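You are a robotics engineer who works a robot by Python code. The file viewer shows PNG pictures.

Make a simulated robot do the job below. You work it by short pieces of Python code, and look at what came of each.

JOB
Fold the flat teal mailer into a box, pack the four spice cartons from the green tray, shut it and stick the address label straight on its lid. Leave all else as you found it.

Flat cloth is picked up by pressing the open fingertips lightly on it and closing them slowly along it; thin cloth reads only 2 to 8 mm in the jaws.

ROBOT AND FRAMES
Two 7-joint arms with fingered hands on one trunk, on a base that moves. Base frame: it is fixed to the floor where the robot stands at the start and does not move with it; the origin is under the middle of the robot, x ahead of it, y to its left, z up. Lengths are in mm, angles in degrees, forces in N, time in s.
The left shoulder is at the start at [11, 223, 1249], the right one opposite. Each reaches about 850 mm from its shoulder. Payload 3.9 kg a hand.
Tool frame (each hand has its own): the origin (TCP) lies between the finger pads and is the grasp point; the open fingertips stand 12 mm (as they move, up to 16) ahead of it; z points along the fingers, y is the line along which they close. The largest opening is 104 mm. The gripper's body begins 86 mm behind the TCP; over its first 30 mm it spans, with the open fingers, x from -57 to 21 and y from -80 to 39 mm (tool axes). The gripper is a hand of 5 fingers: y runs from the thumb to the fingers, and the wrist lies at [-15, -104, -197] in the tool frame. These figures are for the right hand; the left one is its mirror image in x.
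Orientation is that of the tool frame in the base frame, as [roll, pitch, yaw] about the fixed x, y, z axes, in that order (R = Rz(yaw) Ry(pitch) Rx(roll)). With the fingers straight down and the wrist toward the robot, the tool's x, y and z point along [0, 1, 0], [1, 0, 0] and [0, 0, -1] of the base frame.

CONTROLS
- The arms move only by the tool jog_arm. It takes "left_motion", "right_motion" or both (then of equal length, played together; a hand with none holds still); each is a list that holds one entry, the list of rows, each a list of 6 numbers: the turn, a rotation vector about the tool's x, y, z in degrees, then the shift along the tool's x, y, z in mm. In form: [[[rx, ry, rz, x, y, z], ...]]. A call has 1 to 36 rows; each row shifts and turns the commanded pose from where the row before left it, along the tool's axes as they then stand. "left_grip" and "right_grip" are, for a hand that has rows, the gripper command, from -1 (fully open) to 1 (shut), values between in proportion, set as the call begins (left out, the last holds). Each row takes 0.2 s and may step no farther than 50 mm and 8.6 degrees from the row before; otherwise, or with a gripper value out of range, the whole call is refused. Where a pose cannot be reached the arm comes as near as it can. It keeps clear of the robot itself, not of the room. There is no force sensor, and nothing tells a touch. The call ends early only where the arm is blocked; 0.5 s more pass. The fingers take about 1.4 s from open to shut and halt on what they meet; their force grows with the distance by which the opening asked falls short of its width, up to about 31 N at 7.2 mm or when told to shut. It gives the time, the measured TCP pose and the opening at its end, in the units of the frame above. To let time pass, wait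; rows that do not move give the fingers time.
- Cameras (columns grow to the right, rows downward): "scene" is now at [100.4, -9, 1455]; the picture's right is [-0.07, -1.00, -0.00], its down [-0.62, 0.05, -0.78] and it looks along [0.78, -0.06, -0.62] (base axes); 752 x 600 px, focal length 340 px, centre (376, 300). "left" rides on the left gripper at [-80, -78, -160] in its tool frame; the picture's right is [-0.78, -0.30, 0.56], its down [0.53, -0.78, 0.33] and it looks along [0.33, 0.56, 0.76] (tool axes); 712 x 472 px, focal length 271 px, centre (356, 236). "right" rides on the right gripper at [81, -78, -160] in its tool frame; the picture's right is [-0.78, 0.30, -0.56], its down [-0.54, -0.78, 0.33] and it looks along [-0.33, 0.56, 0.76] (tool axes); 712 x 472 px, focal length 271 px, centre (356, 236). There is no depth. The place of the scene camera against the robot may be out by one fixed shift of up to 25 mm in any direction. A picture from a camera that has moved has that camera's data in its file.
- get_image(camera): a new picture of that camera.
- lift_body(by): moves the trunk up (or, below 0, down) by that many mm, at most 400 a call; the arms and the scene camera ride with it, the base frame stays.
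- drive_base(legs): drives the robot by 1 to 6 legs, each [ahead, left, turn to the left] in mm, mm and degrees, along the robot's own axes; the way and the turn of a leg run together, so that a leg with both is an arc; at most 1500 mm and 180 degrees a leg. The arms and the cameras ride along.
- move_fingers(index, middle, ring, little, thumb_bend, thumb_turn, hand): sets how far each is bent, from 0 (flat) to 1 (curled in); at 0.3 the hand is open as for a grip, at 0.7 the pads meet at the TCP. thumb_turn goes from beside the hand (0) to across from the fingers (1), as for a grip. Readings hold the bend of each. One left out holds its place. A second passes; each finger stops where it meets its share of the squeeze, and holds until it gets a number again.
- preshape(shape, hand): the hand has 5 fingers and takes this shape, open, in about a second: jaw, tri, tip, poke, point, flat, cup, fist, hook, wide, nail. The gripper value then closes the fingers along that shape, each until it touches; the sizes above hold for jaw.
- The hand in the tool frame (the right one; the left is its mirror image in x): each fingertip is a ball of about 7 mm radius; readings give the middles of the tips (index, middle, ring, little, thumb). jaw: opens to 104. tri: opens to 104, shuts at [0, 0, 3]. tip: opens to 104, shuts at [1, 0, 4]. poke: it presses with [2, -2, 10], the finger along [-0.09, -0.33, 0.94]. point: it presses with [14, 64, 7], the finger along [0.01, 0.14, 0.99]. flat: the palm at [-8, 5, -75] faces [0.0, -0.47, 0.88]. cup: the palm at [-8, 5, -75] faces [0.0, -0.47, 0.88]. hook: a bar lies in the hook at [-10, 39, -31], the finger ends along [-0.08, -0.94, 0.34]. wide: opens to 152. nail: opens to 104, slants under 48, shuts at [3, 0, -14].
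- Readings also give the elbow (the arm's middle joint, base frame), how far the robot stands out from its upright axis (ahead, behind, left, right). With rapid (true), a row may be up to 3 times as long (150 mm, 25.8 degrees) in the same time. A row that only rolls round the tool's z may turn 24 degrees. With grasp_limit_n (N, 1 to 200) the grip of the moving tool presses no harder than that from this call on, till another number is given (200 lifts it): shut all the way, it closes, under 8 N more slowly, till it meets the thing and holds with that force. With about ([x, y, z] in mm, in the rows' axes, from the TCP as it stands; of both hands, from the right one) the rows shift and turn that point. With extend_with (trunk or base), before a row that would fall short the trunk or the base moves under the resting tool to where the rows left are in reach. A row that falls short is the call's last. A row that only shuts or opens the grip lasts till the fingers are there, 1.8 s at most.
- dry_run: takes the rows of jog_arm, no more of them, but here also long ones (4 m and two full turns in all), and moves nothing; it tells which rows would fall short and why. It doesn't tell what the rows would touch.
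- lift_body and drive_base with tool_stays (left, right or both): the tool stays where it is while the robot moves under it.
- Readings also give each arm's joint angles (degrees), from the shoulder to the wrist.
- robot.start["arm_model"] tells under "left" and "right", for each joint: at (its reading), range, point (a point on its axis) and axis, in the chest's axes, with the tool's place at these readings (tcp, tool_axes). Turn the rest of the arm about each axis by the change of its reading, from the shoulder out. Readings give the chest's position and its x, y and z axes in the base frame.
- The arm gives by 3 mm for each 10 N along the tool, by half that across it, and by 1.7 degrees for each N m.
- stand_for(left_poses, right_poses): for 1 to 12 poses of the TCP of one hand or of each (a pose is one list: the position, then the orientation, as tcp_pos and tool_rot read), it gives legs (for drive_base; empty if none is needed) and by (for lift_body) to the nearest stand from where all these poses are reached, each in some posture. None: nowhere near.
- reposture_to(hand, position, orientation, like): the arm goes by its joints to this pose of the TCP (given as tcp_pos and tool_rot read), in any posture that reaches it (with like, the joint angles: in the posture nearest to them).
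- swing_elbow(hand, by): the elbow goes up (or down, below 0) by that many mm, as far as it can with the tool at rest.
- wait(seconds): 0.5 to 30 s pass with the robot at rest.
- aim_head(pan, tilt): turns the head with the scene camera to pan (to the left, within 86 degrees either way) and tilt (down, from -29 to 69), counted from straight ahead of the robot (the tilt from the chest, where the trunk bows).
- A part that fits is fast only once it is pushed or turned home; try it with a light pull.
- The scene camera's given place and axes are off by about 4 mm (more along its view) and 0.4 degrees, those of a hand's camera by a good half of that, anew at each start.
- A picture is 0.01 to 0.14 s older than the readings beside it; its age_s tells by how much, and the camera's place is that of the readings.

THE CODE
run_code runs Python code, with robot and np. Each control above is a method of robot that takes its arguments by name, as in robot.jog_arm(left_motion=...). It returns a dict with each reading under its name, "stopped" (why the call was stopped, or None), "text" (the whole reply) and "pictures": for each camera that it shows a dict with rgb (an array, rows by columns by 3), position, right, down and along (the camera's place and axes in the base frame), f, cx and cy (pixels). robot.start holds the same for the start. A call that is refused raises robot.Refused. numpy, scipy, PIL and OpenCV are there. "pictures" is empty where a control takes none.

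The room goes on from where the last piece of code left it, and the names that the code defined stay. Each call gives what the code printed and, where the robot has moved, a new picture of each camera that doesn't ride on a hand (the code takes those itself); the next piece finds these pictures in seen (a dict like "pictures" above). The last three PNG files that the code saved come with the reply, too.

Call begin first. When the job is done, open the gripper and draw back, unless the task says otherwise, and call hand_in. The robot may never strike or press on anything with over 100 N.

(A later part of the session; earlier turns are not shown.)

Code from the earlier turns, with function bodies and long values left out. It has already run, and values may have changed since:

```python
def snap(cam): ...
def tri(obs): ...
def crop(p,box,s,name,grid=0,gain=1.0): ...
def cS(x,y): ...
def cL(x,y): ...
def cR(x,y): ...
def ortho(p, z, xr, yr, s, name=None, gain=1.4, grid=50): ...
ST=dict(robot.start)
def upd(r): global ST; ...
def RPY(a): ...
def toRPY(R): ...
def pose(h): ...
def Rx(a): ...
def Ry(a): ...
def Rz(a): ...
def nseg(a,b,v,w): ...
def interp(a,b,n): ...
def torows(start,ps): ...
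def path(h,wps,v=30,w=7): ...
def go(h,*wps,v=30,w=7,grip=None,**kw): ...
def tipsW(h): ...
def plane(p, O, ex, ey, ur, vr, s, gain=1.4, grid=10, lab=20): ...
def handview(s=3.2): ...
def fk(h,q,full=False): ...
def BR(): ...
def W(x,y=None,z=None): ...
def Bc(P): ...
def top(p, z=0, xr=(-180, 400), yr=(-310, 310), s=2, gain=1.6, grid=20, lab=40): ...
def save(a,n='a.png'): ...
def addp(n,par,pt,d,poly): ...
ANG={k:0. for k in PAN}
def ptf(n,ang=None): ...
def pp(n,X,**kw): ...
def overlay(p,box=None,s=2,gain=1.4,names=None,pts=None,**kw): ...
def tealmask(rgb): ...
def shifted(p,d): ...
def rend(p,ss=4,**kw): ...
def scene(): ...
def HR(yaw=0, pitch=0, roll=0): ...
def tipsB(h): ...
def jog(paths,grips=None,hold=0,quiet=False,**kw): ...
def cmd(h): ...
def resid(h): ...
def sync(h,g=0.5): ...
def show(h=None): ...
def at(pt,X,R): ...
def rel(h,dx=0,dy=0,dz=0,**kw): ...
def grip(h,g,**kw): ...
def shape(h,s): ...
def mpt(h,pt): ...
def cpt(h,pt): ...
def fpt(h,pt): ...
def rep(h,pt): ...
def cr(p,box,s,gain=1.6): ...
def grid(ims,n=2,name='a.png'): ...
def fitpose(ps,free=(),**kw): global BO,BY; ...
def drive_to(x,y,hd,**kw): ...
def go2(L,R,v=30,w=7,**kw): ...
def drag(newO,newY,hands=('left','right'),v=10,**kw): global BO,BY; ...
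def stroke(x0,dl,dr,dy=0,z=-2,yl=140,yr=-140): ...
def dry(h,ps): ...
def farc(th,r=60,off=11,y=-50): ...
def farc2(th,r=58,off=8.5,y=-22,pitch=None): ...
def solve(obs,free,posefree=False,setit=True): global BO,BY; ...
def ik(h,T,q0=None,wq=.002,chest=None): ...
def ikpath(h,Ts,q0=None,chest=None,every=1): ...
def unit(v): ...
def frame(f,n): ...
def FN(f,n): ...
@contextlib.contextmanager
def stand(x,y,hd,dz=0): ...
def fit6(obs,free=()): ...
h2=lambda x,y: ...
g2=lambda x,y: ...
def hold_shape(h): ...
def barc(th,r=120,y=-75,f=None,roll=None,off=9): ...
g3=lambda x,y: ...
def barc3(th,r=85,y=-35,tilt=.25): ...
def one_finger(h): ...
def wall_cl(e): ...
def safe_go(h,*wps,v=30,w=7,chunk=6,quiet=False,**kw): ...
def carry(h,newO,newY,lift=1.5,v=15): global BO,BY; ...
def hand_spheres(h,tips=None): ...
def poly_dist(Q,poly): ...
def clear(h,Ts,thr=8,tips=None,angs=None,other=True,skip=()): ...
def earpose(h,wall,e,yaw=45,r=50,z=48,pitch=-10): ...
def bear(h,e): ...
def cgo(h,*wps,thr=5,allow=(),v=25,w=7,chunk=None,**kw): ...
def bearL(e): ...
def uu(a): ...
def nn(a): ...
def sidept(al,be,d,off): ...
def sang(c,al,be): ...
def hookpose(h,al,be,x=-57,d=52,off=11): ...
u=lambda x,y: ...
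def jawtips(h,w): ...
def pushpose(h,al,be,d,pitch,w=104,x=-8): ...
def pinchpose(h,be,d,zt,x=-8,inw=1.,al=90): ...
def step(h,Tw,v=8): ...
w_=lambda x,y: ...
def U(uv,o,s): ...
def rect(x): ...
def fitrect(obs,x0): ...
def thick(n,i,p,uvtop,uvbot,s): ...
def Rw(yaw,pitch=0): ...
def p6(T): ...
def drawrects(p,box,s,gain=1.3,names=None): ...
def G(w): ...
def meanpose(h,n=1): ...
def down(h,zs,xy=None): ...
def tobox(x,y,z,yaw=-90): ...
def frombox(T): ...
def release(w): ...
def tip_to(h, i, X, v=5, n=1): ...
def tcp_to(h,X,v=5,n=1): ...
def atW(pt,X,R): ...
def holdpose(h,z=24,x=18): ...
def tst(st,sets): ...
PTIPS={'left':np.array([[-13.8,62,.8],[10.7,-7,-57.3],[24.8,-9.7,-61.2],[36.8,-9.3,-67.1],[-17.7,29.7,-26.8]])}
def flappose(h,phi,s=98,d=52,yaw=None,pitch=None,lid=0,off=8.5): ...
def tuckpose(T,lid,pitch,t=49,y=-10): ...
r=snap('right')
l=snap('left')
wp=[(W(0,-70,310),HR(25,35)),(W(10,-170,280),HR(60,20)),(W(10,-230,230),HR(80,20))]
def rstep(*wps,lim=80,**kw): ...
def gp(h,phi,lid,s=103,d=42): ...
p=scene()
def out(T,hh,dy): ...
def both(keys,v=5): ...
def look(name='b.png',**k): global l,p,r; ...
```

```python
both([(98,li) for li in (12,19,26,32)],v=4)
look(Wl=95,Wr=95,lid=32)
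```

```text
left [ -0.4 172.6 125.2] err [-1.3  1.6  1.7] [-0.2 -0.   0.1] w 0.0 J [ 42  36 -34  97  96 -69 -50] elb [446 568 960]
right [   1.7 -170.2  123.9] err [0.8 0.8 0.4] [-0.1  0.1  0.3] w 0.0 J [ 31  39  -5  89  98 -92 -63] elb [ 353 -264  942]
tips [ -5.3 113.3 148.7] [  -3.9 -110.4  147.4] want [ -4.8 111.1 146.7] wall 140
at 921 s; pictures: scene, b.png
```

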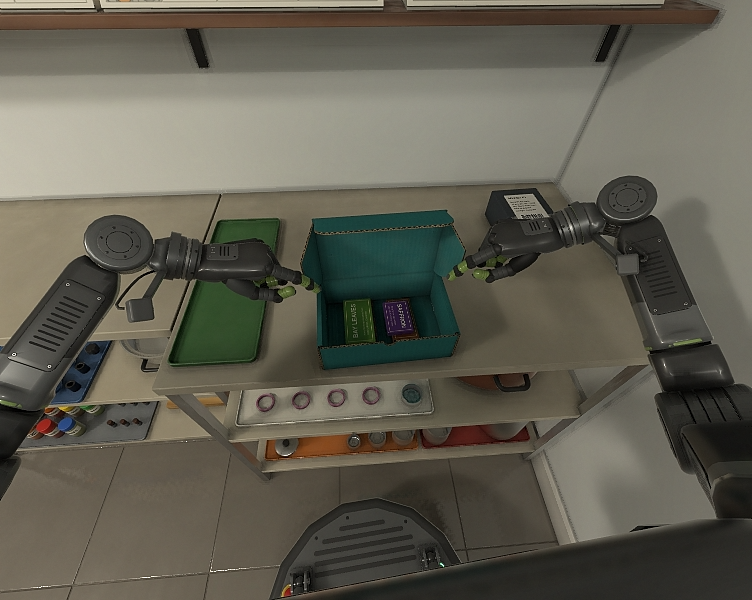

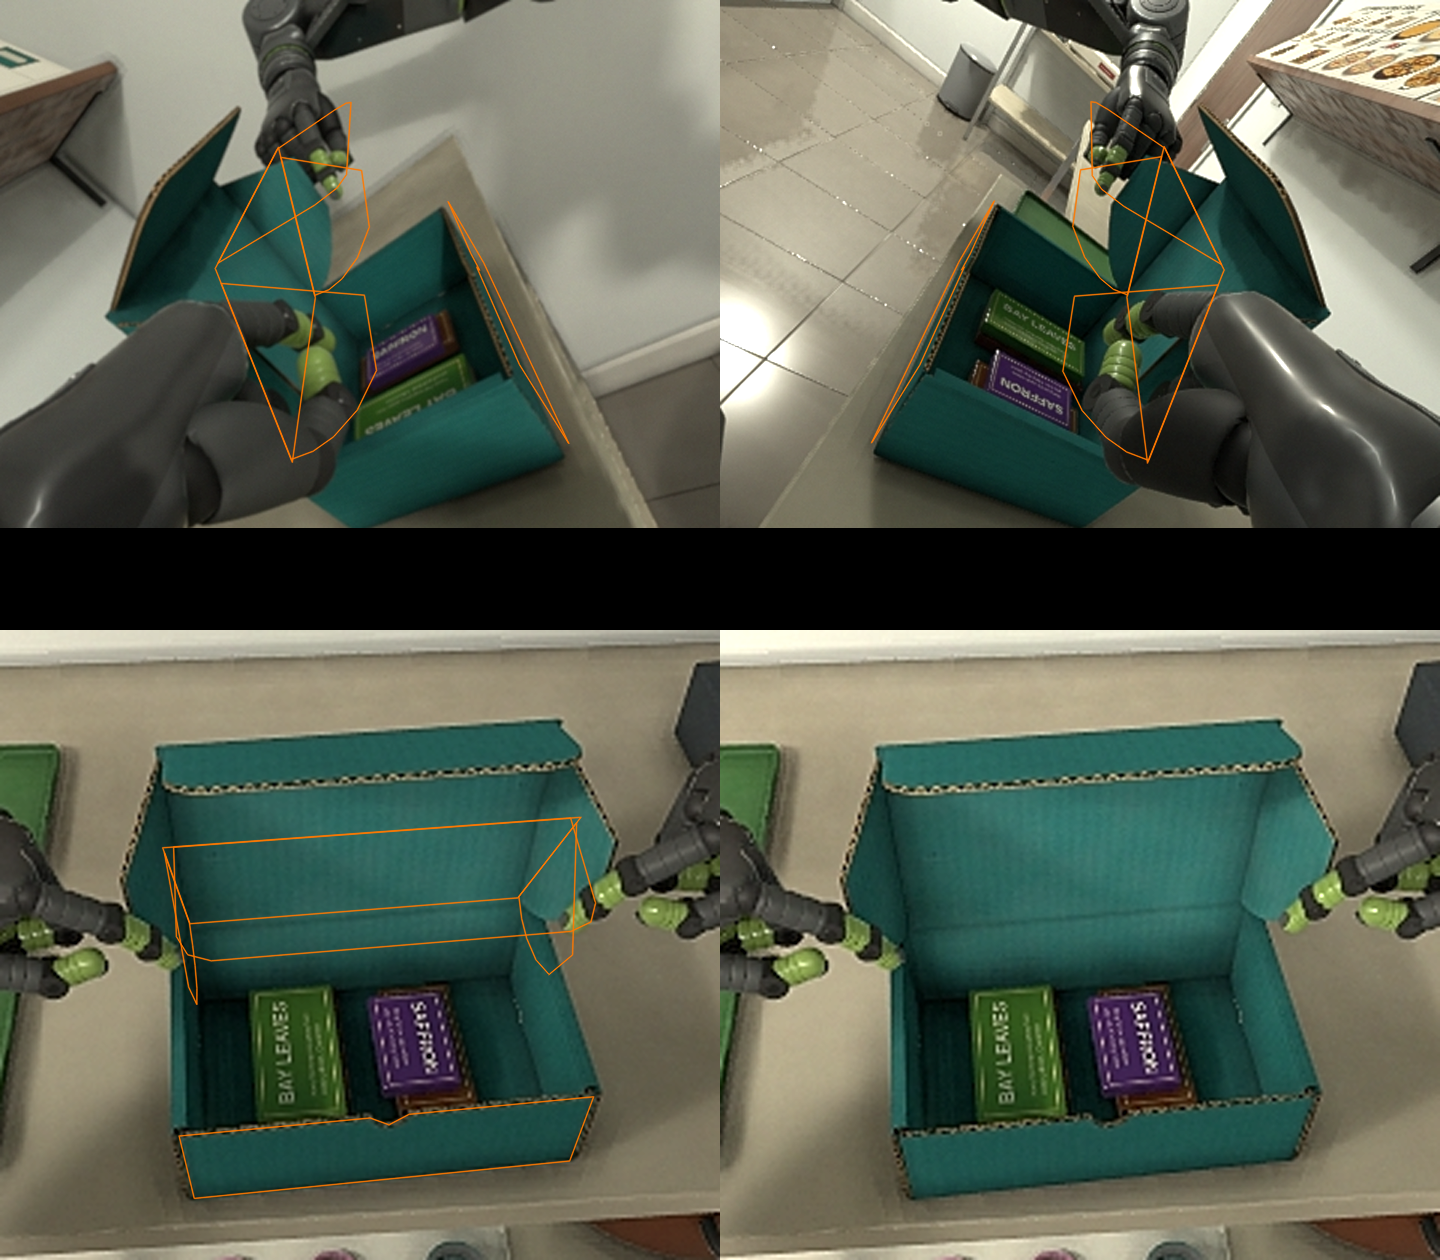

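```python
go2([cmd('left')[0]+BR()@[-15,10,0],cmd('left')[0]+BR()@[-15,80,30]],[cmd('right')[0]+BR()@[-15,-10,0],cmd('right')[0]+BR()@[-15,-70,30]],v=15)
shape('left','tip');shape('right','tip')
jog({'left':[cmd('left')],'right':[cmd('right')]},{'left':G(35),'right':G(35)},quiet=True);upd(robot.wait(seconds=.8))
print(ST['left_fingertips'],ST['right_fingertips'])
p=scene();l=snap('left');r=snap('right')
grid([overlay(l,None,1,1.5),overlay(r,None,1,1.4),overlay(p,(260,180,500,390),3)],2,'b.png')
def forkpose(hh,y,roll=55,s=95,dx=-9):
    sy=1 if hh=='left' else -1;X=pp('lid',[152+s,sy*y,0])+[dx,0,0]
    return at([0,0,3.5],X,HR(0,0,-sy*roll))
for roll in (45,60):
  for hh in ('left','right'):
    ikpath(hh,[forkpose(hh,y,roll) for y in (170,130,90)])
    for y,ph in ((150,66),(132,66),(117,90),(90,125)): clear(hh,[forkpose(hh,y,roll)],angs=[dict(Wl=ph,Wr=ph)],other=False)
```

```text
left [-15.7 252.5 152.6] err [-1.6  1.5 -0.9] [-0.3 -0.1  0.2] w 0.0 J [ 40  46 -27  98 105 -75 -54] elb [418 615 982]
right [ -13.3 -241.8  152.4] err [ 0.8 -0.7 -1.1] [-0.2  0.1  0.4] w 0.0 J [ 31  46   1  84 104 -99 -67] elb [ 336 -291  969]
[[-0.4, 24.0, 3.5], [9.0, -4.0, -46.5], [24.8, -7.5, -54.6], [35.6, -9.2, -62.4], [0.0, -26.2, 3.1]] [[0.0, 24.8, 4.4], [-8.5, -4.0, -47.5], [-25.2, -7.7, -54.0], [-37.3, -8.0, -61.9], [-0.5, -25.9, 2.7]]
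0 [ 35  20 -15 105  49 -76  43] e0.0 elb [439 491 909] wrist [-33 322 302]
1 [ 37  15 -19 105  44 -76  46] e0.0 elb [446 467 906] wrist [-33 282 302]
2 [ 38  11 -23 104  39 -75  50] e0.0 elb [452 441 905] wrist [-33 242 302]
left 1 poses: clear
left 1 poses: thumb-Wl -3@0
left 1 poses: thumb-Wl -1@0
left 1 poses: middle-lid 3@0, index-lid 7@0, thumb-Wl -5@0, middle-Wl 3@0
0 [ 30  28   9  98  63 -85  24] e0.0 elb [ 365 -211  912] wrist [ -33 -322  302]
1 [ 30  24   5 102  59 -84  28] e0.0 elb [ 371 -194  905] wrist [ -33 -282  302]
2 [ 31  21   2 105  54 -83  32] e0.0 elb [ 378 -176  899] wrist [ -33 -242  302]
right 1 poses: clear
right 1 poses: thumb-Wr -2@0
right 1 poses: thumb-Wr -1@0
right 1 poses: middle-lid 3@0, index-lid 8@0, thumb-Wr -4@0, middle-Wr 3@0
0 [ 30  21 -12 102  62 -64  41] e0.0 elb [413 504 896] wrist [-33 351 258]
1 [ 31  17 -16 102  56 -63  45] e0.0 elb [419 480 891] wrist [-33 311 258]
2 [ 32  13 -19 102  50 -62  48] e0.0 elb [425 455 888] wrist [-33 271 258]
left 1 poses: clear
left 1 poses: thumb-Wl -3@0
left 1 poses: thumb-Wl -1@0
left 1 poses: middle-lid 6@0, index-lid 7@0, thumb-Wl -5@0, middle-Wl 6@0
0 [ 26  30  10  93  78 -75  23] e0.0 elb [ 342 -224  908] wrist [ -33 -351  258]
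1 [ 25  27   6  97  74 -73  28] e0.0 elb [ 345 -208  899] wrist [ -33 -311  258]
2 [ 25  24   3 100  69 -71  32] e0.0 elb [ 350 -191  892] wrist [ -33 -271  258]
right 1 poses: clear
right 1 poses: thumb-Wr -2@0
right 1 poses: thumb-Wr -1@0
right 1 poses: middle-lid 6@0, index-lid 8@0, thumb-Wr -4@0, middle-Wr 6@0
at 927 s; pictures: scene, b.png
```

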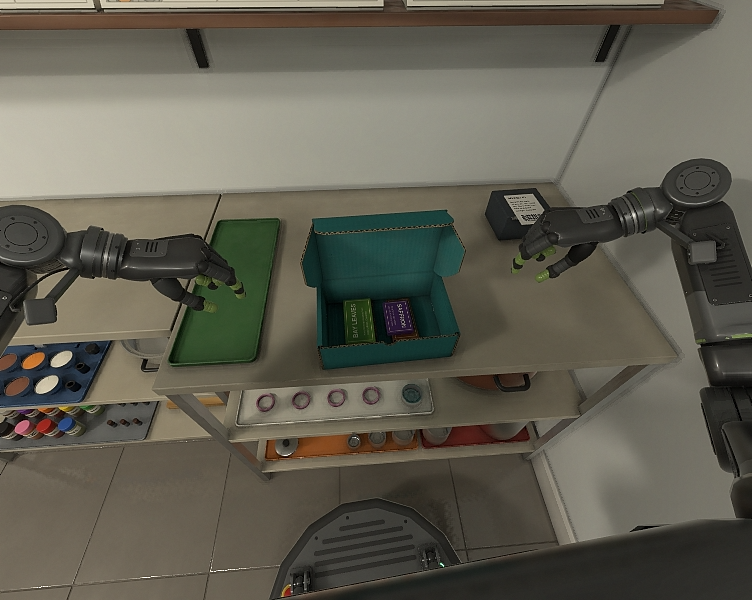

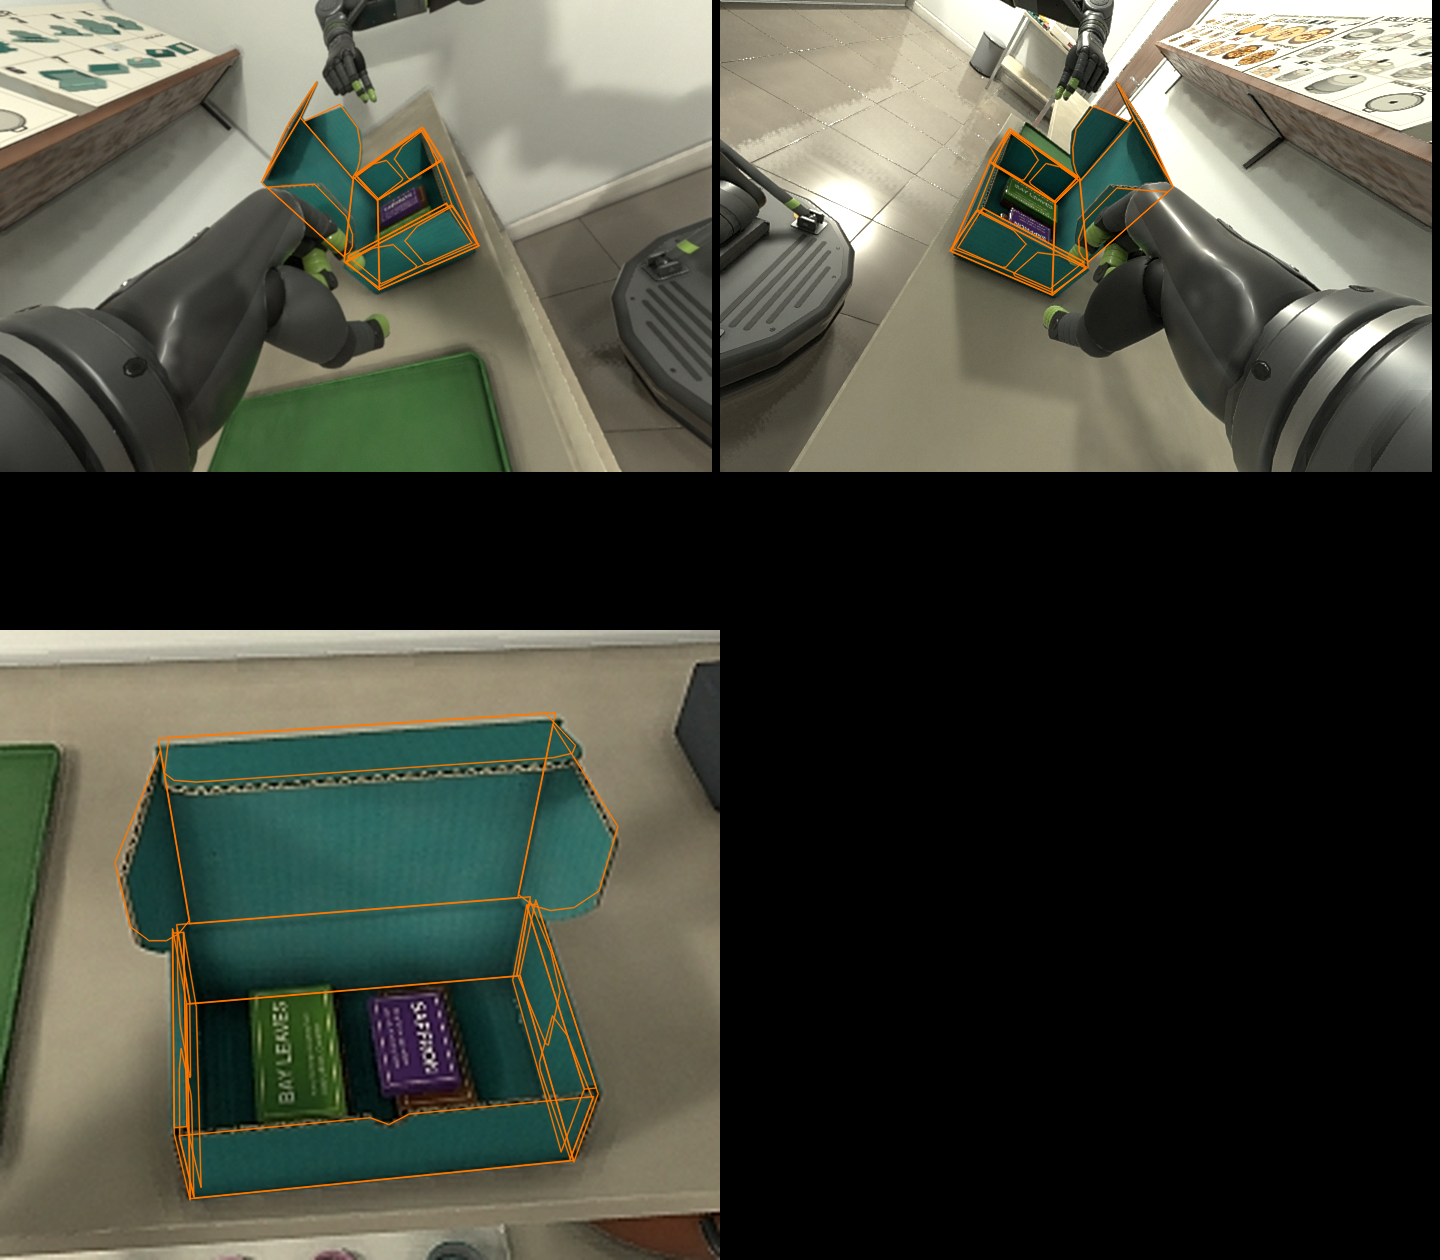

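```python
ANG['lid']=6.5
shape('left','tri');shape('right','tri')
jog({'left':[cmd('left')],'right':[cmd('right')]},{'left':G(35),'right':G(35)},quiet=True);upd(robot.wait(seconds=.8))
cgo('left',(W(20,230,175),HR(-40,10,-30)),forkpose('left',180,60),v=25)
rstep((W(20,-225,175),HR(40,10,30)),forkpose('right',180,60),v=25)
go2([forkpose('left',148,60)],[forkpose('right',148,60)],v=10)
print(ST['left_fingertips'],ST['right_fingertips'],tipsB('left'),tipsB('right'),pp('lid',[247,108,0]))
def look(name='b.png',**k):
    global p,l,r
    r=snap('right');p=scene();l=snap('left');nm=['Wl','Wr','lid','T','F']
    grid([overlay(l,(150,60,600,420),1.6,1.5,nm,**k),overlay(r,(112,60,562,420),1.6,1.4,nm,**k),overlay(p,(260,180,500,390),3,1.4,nm,**k),cr(p,(260,180,500,390),3,1.6)],2,name)
look()
```

```text
left [ 66.8 184.3 171.8] err [-1.4  1.2 -0.7] [-0.2  0.1  0.1] w 33.0 J [ 37  40 -31 102  74 -46  49] elb [420 589 952]
right [  67.2 -183.1  171.3] err [-1.  -0.1 -1.2] [-0.3 -0.2 -0. ] w 34.8 J [ 24  41   1  93  88 -65  24] elb [ 319 -271  937]
left [ 66.2 151.9 172.4] err [-2.   0.9 -0.1] [ 0.1  0.2 -0.1] w 33.0 J [ 38  36 -33 103  67 -47  54] elb [429 572 948]
right [  67.7 -151.3  169.5] err [-0.5 -0.2 -3. ] [-0.4 -0.2 -0. ] w 34.8 J [ 24  39  -2  97  84 -63  28] elb [ 324 -261  930]
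[[-8.5, 24.6, 3.8], [7.4, 24.0, 3.8], [24.8, -7.5, -54.6], [37.8, -8.6, -61.8], [-0.5, -25.0, 3.1]] [[8.8, 23.4, 3.7], [-9.0, 25.1, 4.3], [-25.2, -7.7, -54.0], [-35.8, -7.9, -62.5], [-0.1, -24.7, 3.2]] [[ 90.8 144.3 177.8]
 [ 90.2 152.3 164. ]
 [ 58.9 211.6 178.3]
 [ 57.8 224.3 170.7]
 [ 41.2 149.  171.3]] [[  91.1 -143.6  175.3]
 [  92.8 -152.1  159.6]
 [  59.9 -210.6  175.1]
 [  59.8 -223.3  170.2]
 [  43.  -148.5  167.7]] [ 77.2 108.  170.7]
at 942 s; pictures: scene, b.png
```

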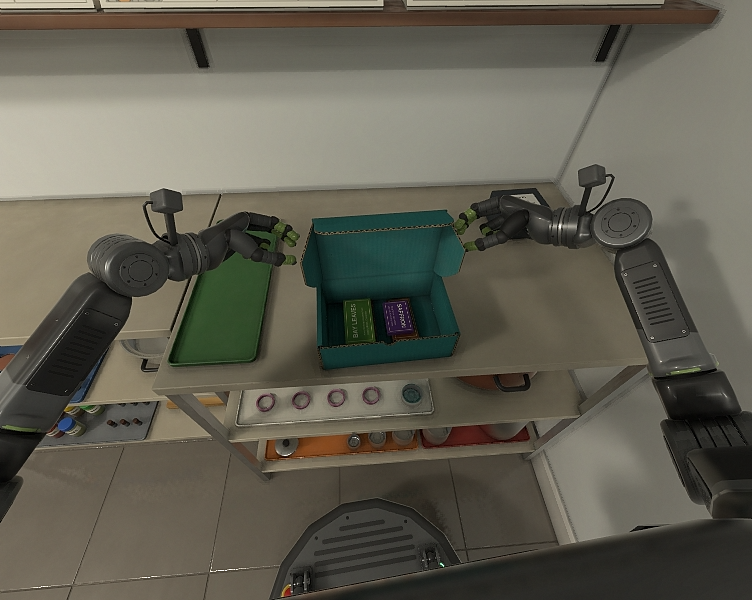

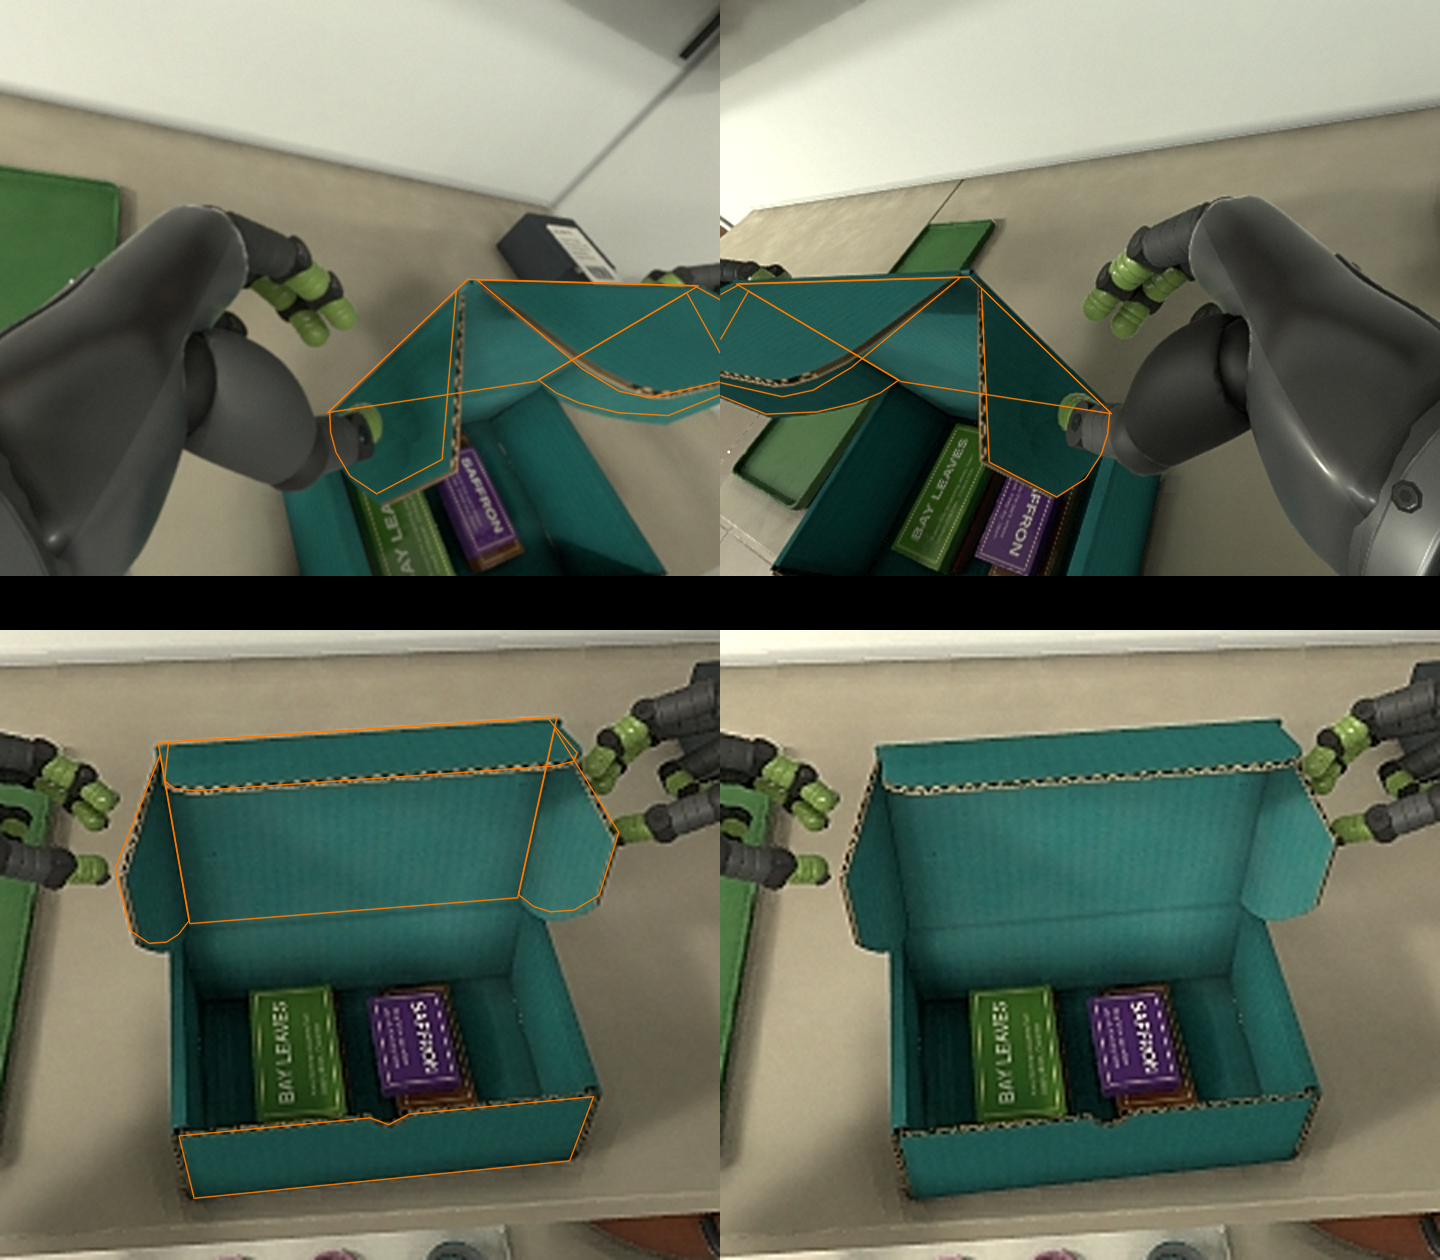

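```python
def forks(*ys,v=3,**k):
    go2([forkpose('left',y,60,**k) for y in ys],[forkpose('right',y,60,**k) for y in ys],v=v)
    print(tipsB('left')[[0,4]].ravel(),tipsB('right')[[0,4]].ravel())
forks(130,115,100)
look(Wl=110,Wr=110,lid=4)
```

```text
left [ 66.9 103.7 171.3] err [-1.3  0.7 -1.2] [ 0.1  0.2 -0.2] w 33.5 J [ 39  30 -36 104  58 -48  60] elb [440 536 935]
right [  67.  -104.7  173.2] err [-1.2 -1.6  0.7] [-0.4 -0.2  0.1] w 34.3 J [ 25  36  -6 101  78 -61  35] elb [ 330 -246  921]
[ 91.5  96.  176.7  41.9 100.9 170.2] [  90.3  -97.   179.    41.1 -101.4  171.2]
at 945 s; pictures: scene, b.png
```

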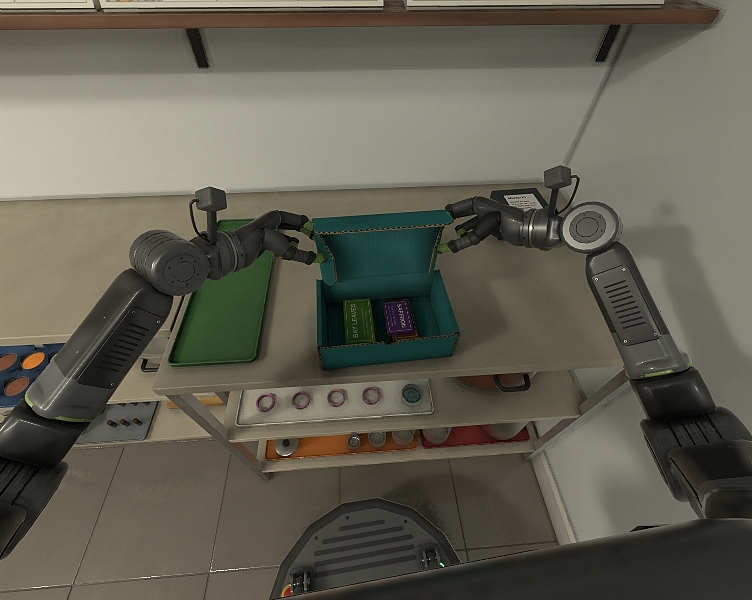

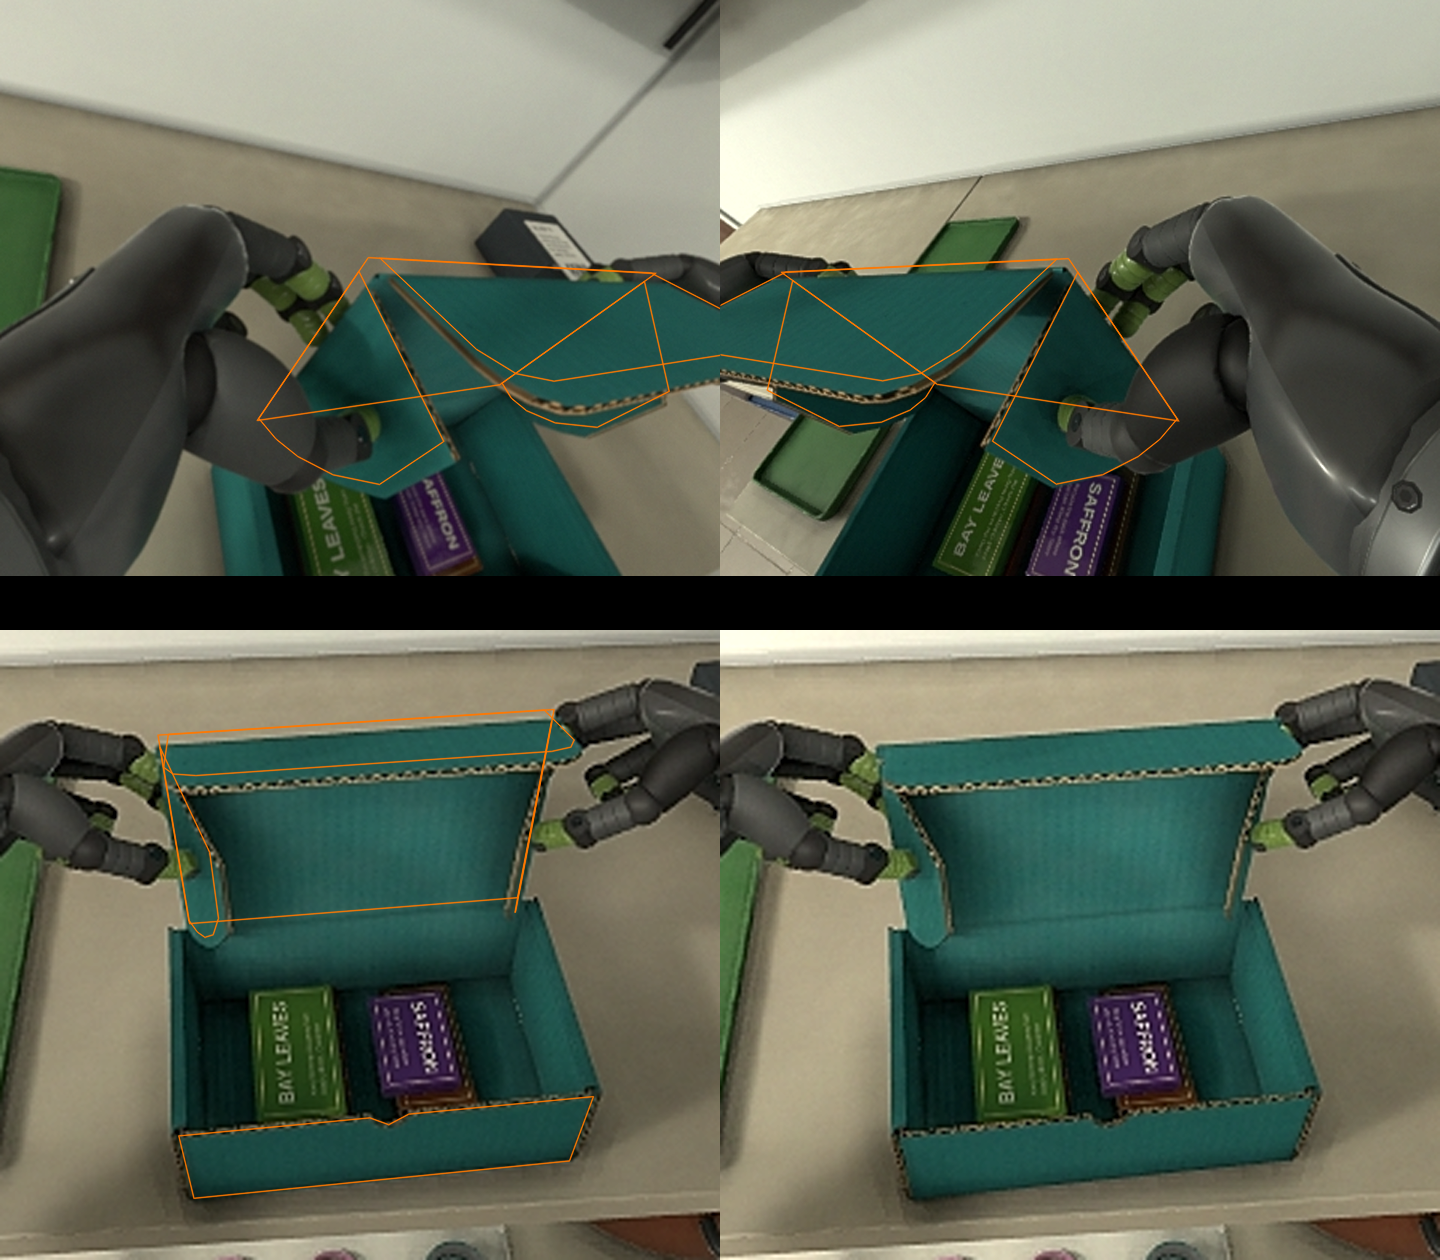

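```python
forks(120,150,v=8)
r=snap('right');p=scene();l=snap('left')
ANG.update(Wl=84,Wr=84,lid=6.5)
look()
grid([cr(l,(330,200,560,400),4,1.8),cr(r,(152,200,382,400),4,1.8)],2,'c.png')
```

```text
left [ 65.4 153.2 173.4] err [-2.8  0.2  0.9] [ 0.1  0.2 -0.1] w 34.5 J [ 37  36 -33 104  67 -47  54] elb [427 572 946]
right [  68.4 -154.2  171.8] err [ 0.3 -1.2 -0.7] [-0.4 -0.2 -0. ] w 33.7 J [ 24  40  -2  96  85 -63  28] elb [ 324 -262  932]
[ 90.  145.6 178.8  39.1 151.2 172.6] [  91.8 -146.6  177.6   42.9 -151.5  170.2]
at 947 s; pictures: scene, b.png, c.png
```

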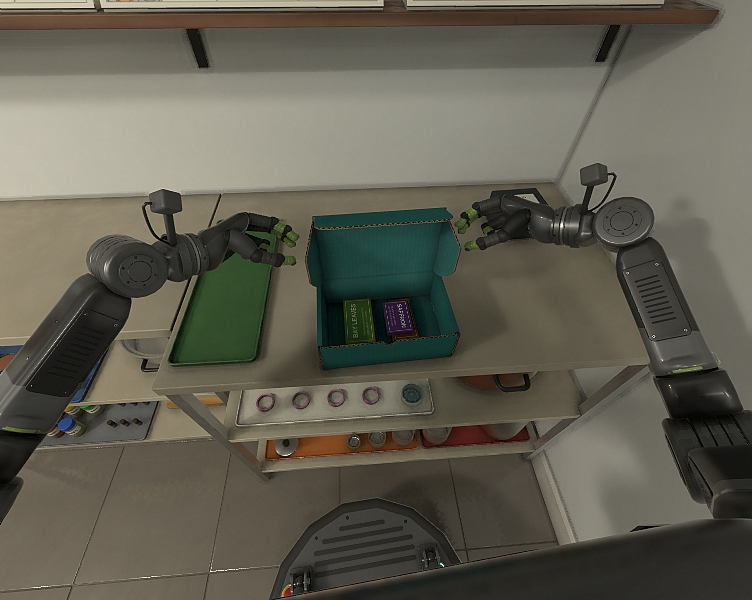

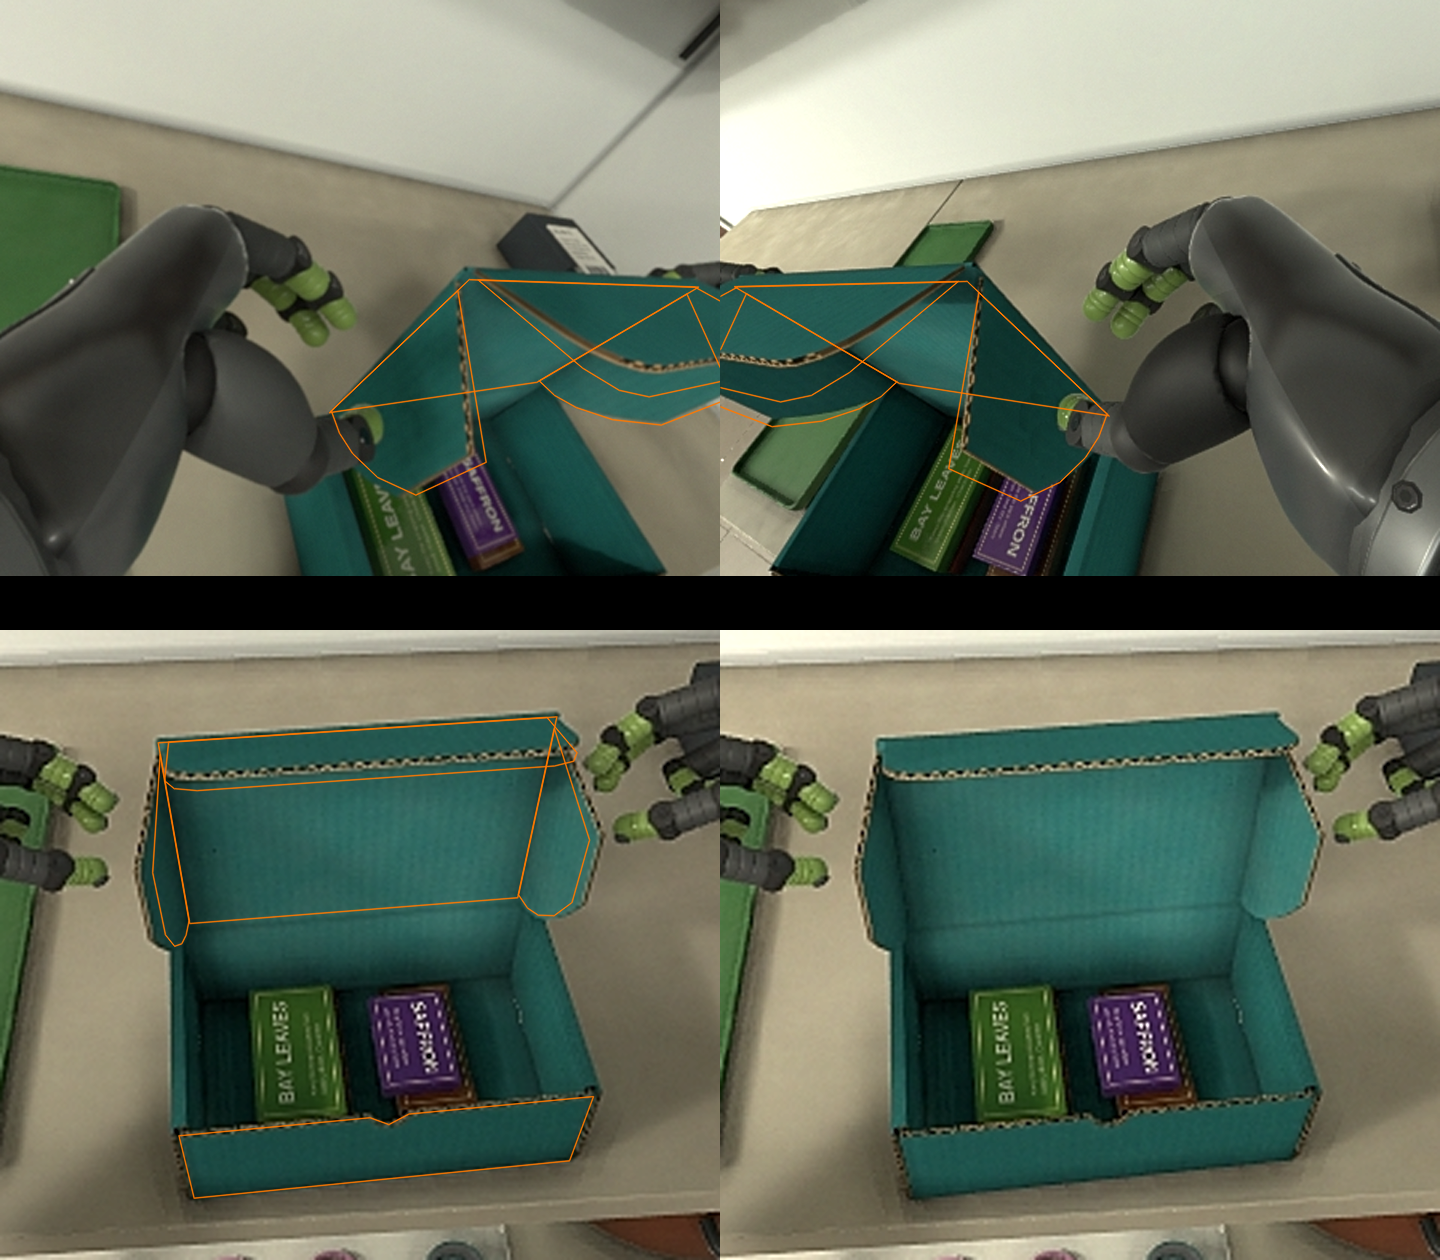

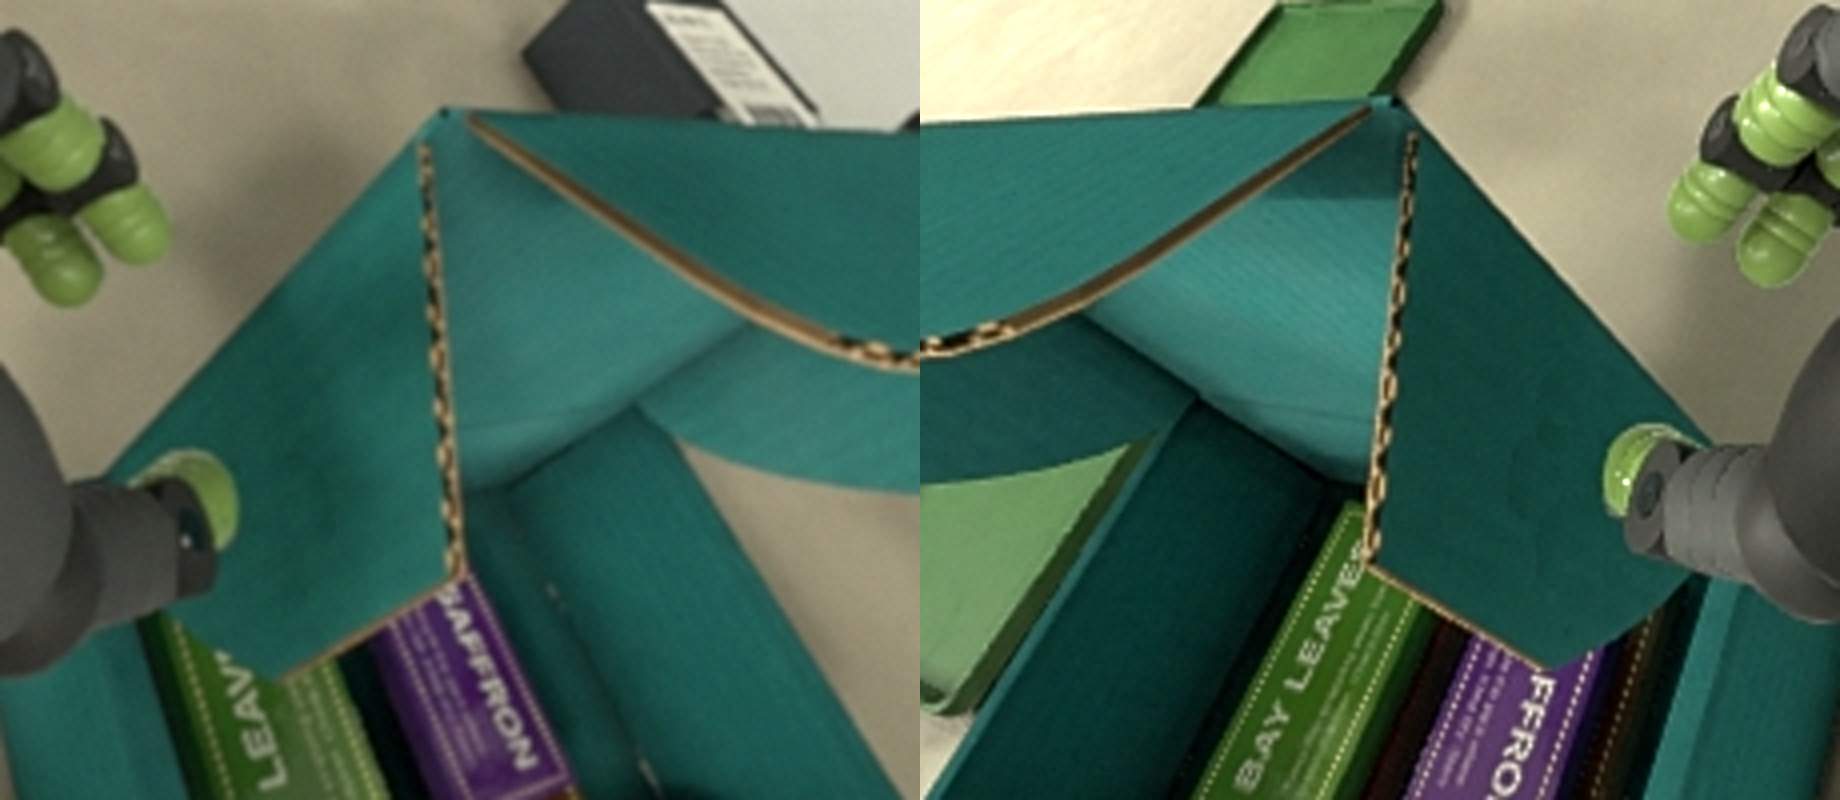

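```python
ANG.update(Wl=77,Wr=78,lid=6.5)
forks(120,v=8);forks(105,90.5,v=3)
look('c.png',Wl=125,Wr=125,lid=4)
forks(120,150,v=8)
ANG.update(Wl=87,Wr=87,lid=4)
look()
```

```text
left [ 66.4 122.  172.3] err [-1.8 -1.  -0.2] [ 0.1  0.2 -0.1] w 34.4 J [ 38  32 -35 104  61 -48  58] elb [436 549 939]
right [  68.4 -123.6  173.1] err [ 0.2 -0.6  0.6] [-0.3  0.1  0.3] w 36.0 J [ 25  38  -5 100  81 -62  33] elb [ 330 -257  927]
[ 91.  114.4 177.7  40.1 119.9 171.5] [  91.8 -115.9  178.8   42.  -121.8  170.6]
left [ 66.2  94.1 171. ] err [-2.   0.6 -1.5] [ 0.1  0.2 -0.2] w 33.5 J [ 39  28 -36 104  56 -48  61] elb [445 532 935]
right [ 69.  -97.1 172.4] err [ 0.9 -3.5 -0.1] [-0.3  0.1  0.3] w 35.3 J [ 26  36  -7 101  77 -60  36] elb [ 340 -248  922]
[ 90.7  86.5 176.4  40.2  91.3 169.6] [ 92.4 -89.3 178.1  43.2 -94.4 169.8]
left [ 66.2 154.5 170. ] err [-2.   1.5 -2.5] [ 0.1  0.2 -0.1] w 33.4 J [ 38  37 -33 103  68 -46  53] elb [430 574 949]
right [  68.2 -153.5  170.5] err [ 0.  -0.5 -2. ] [-0.3  0.1  0.2] w 35.7 J [ 24  40  -2  96  85 -63  28] elb [ 324 -261  930]
[ 90.8 146.9 175.4  40.3 151.6 168.6] [  93.2 -145.7  176.4   43.6 -150.4  169.6]
at 953 s; pictures: scene, c.png, b.png
```

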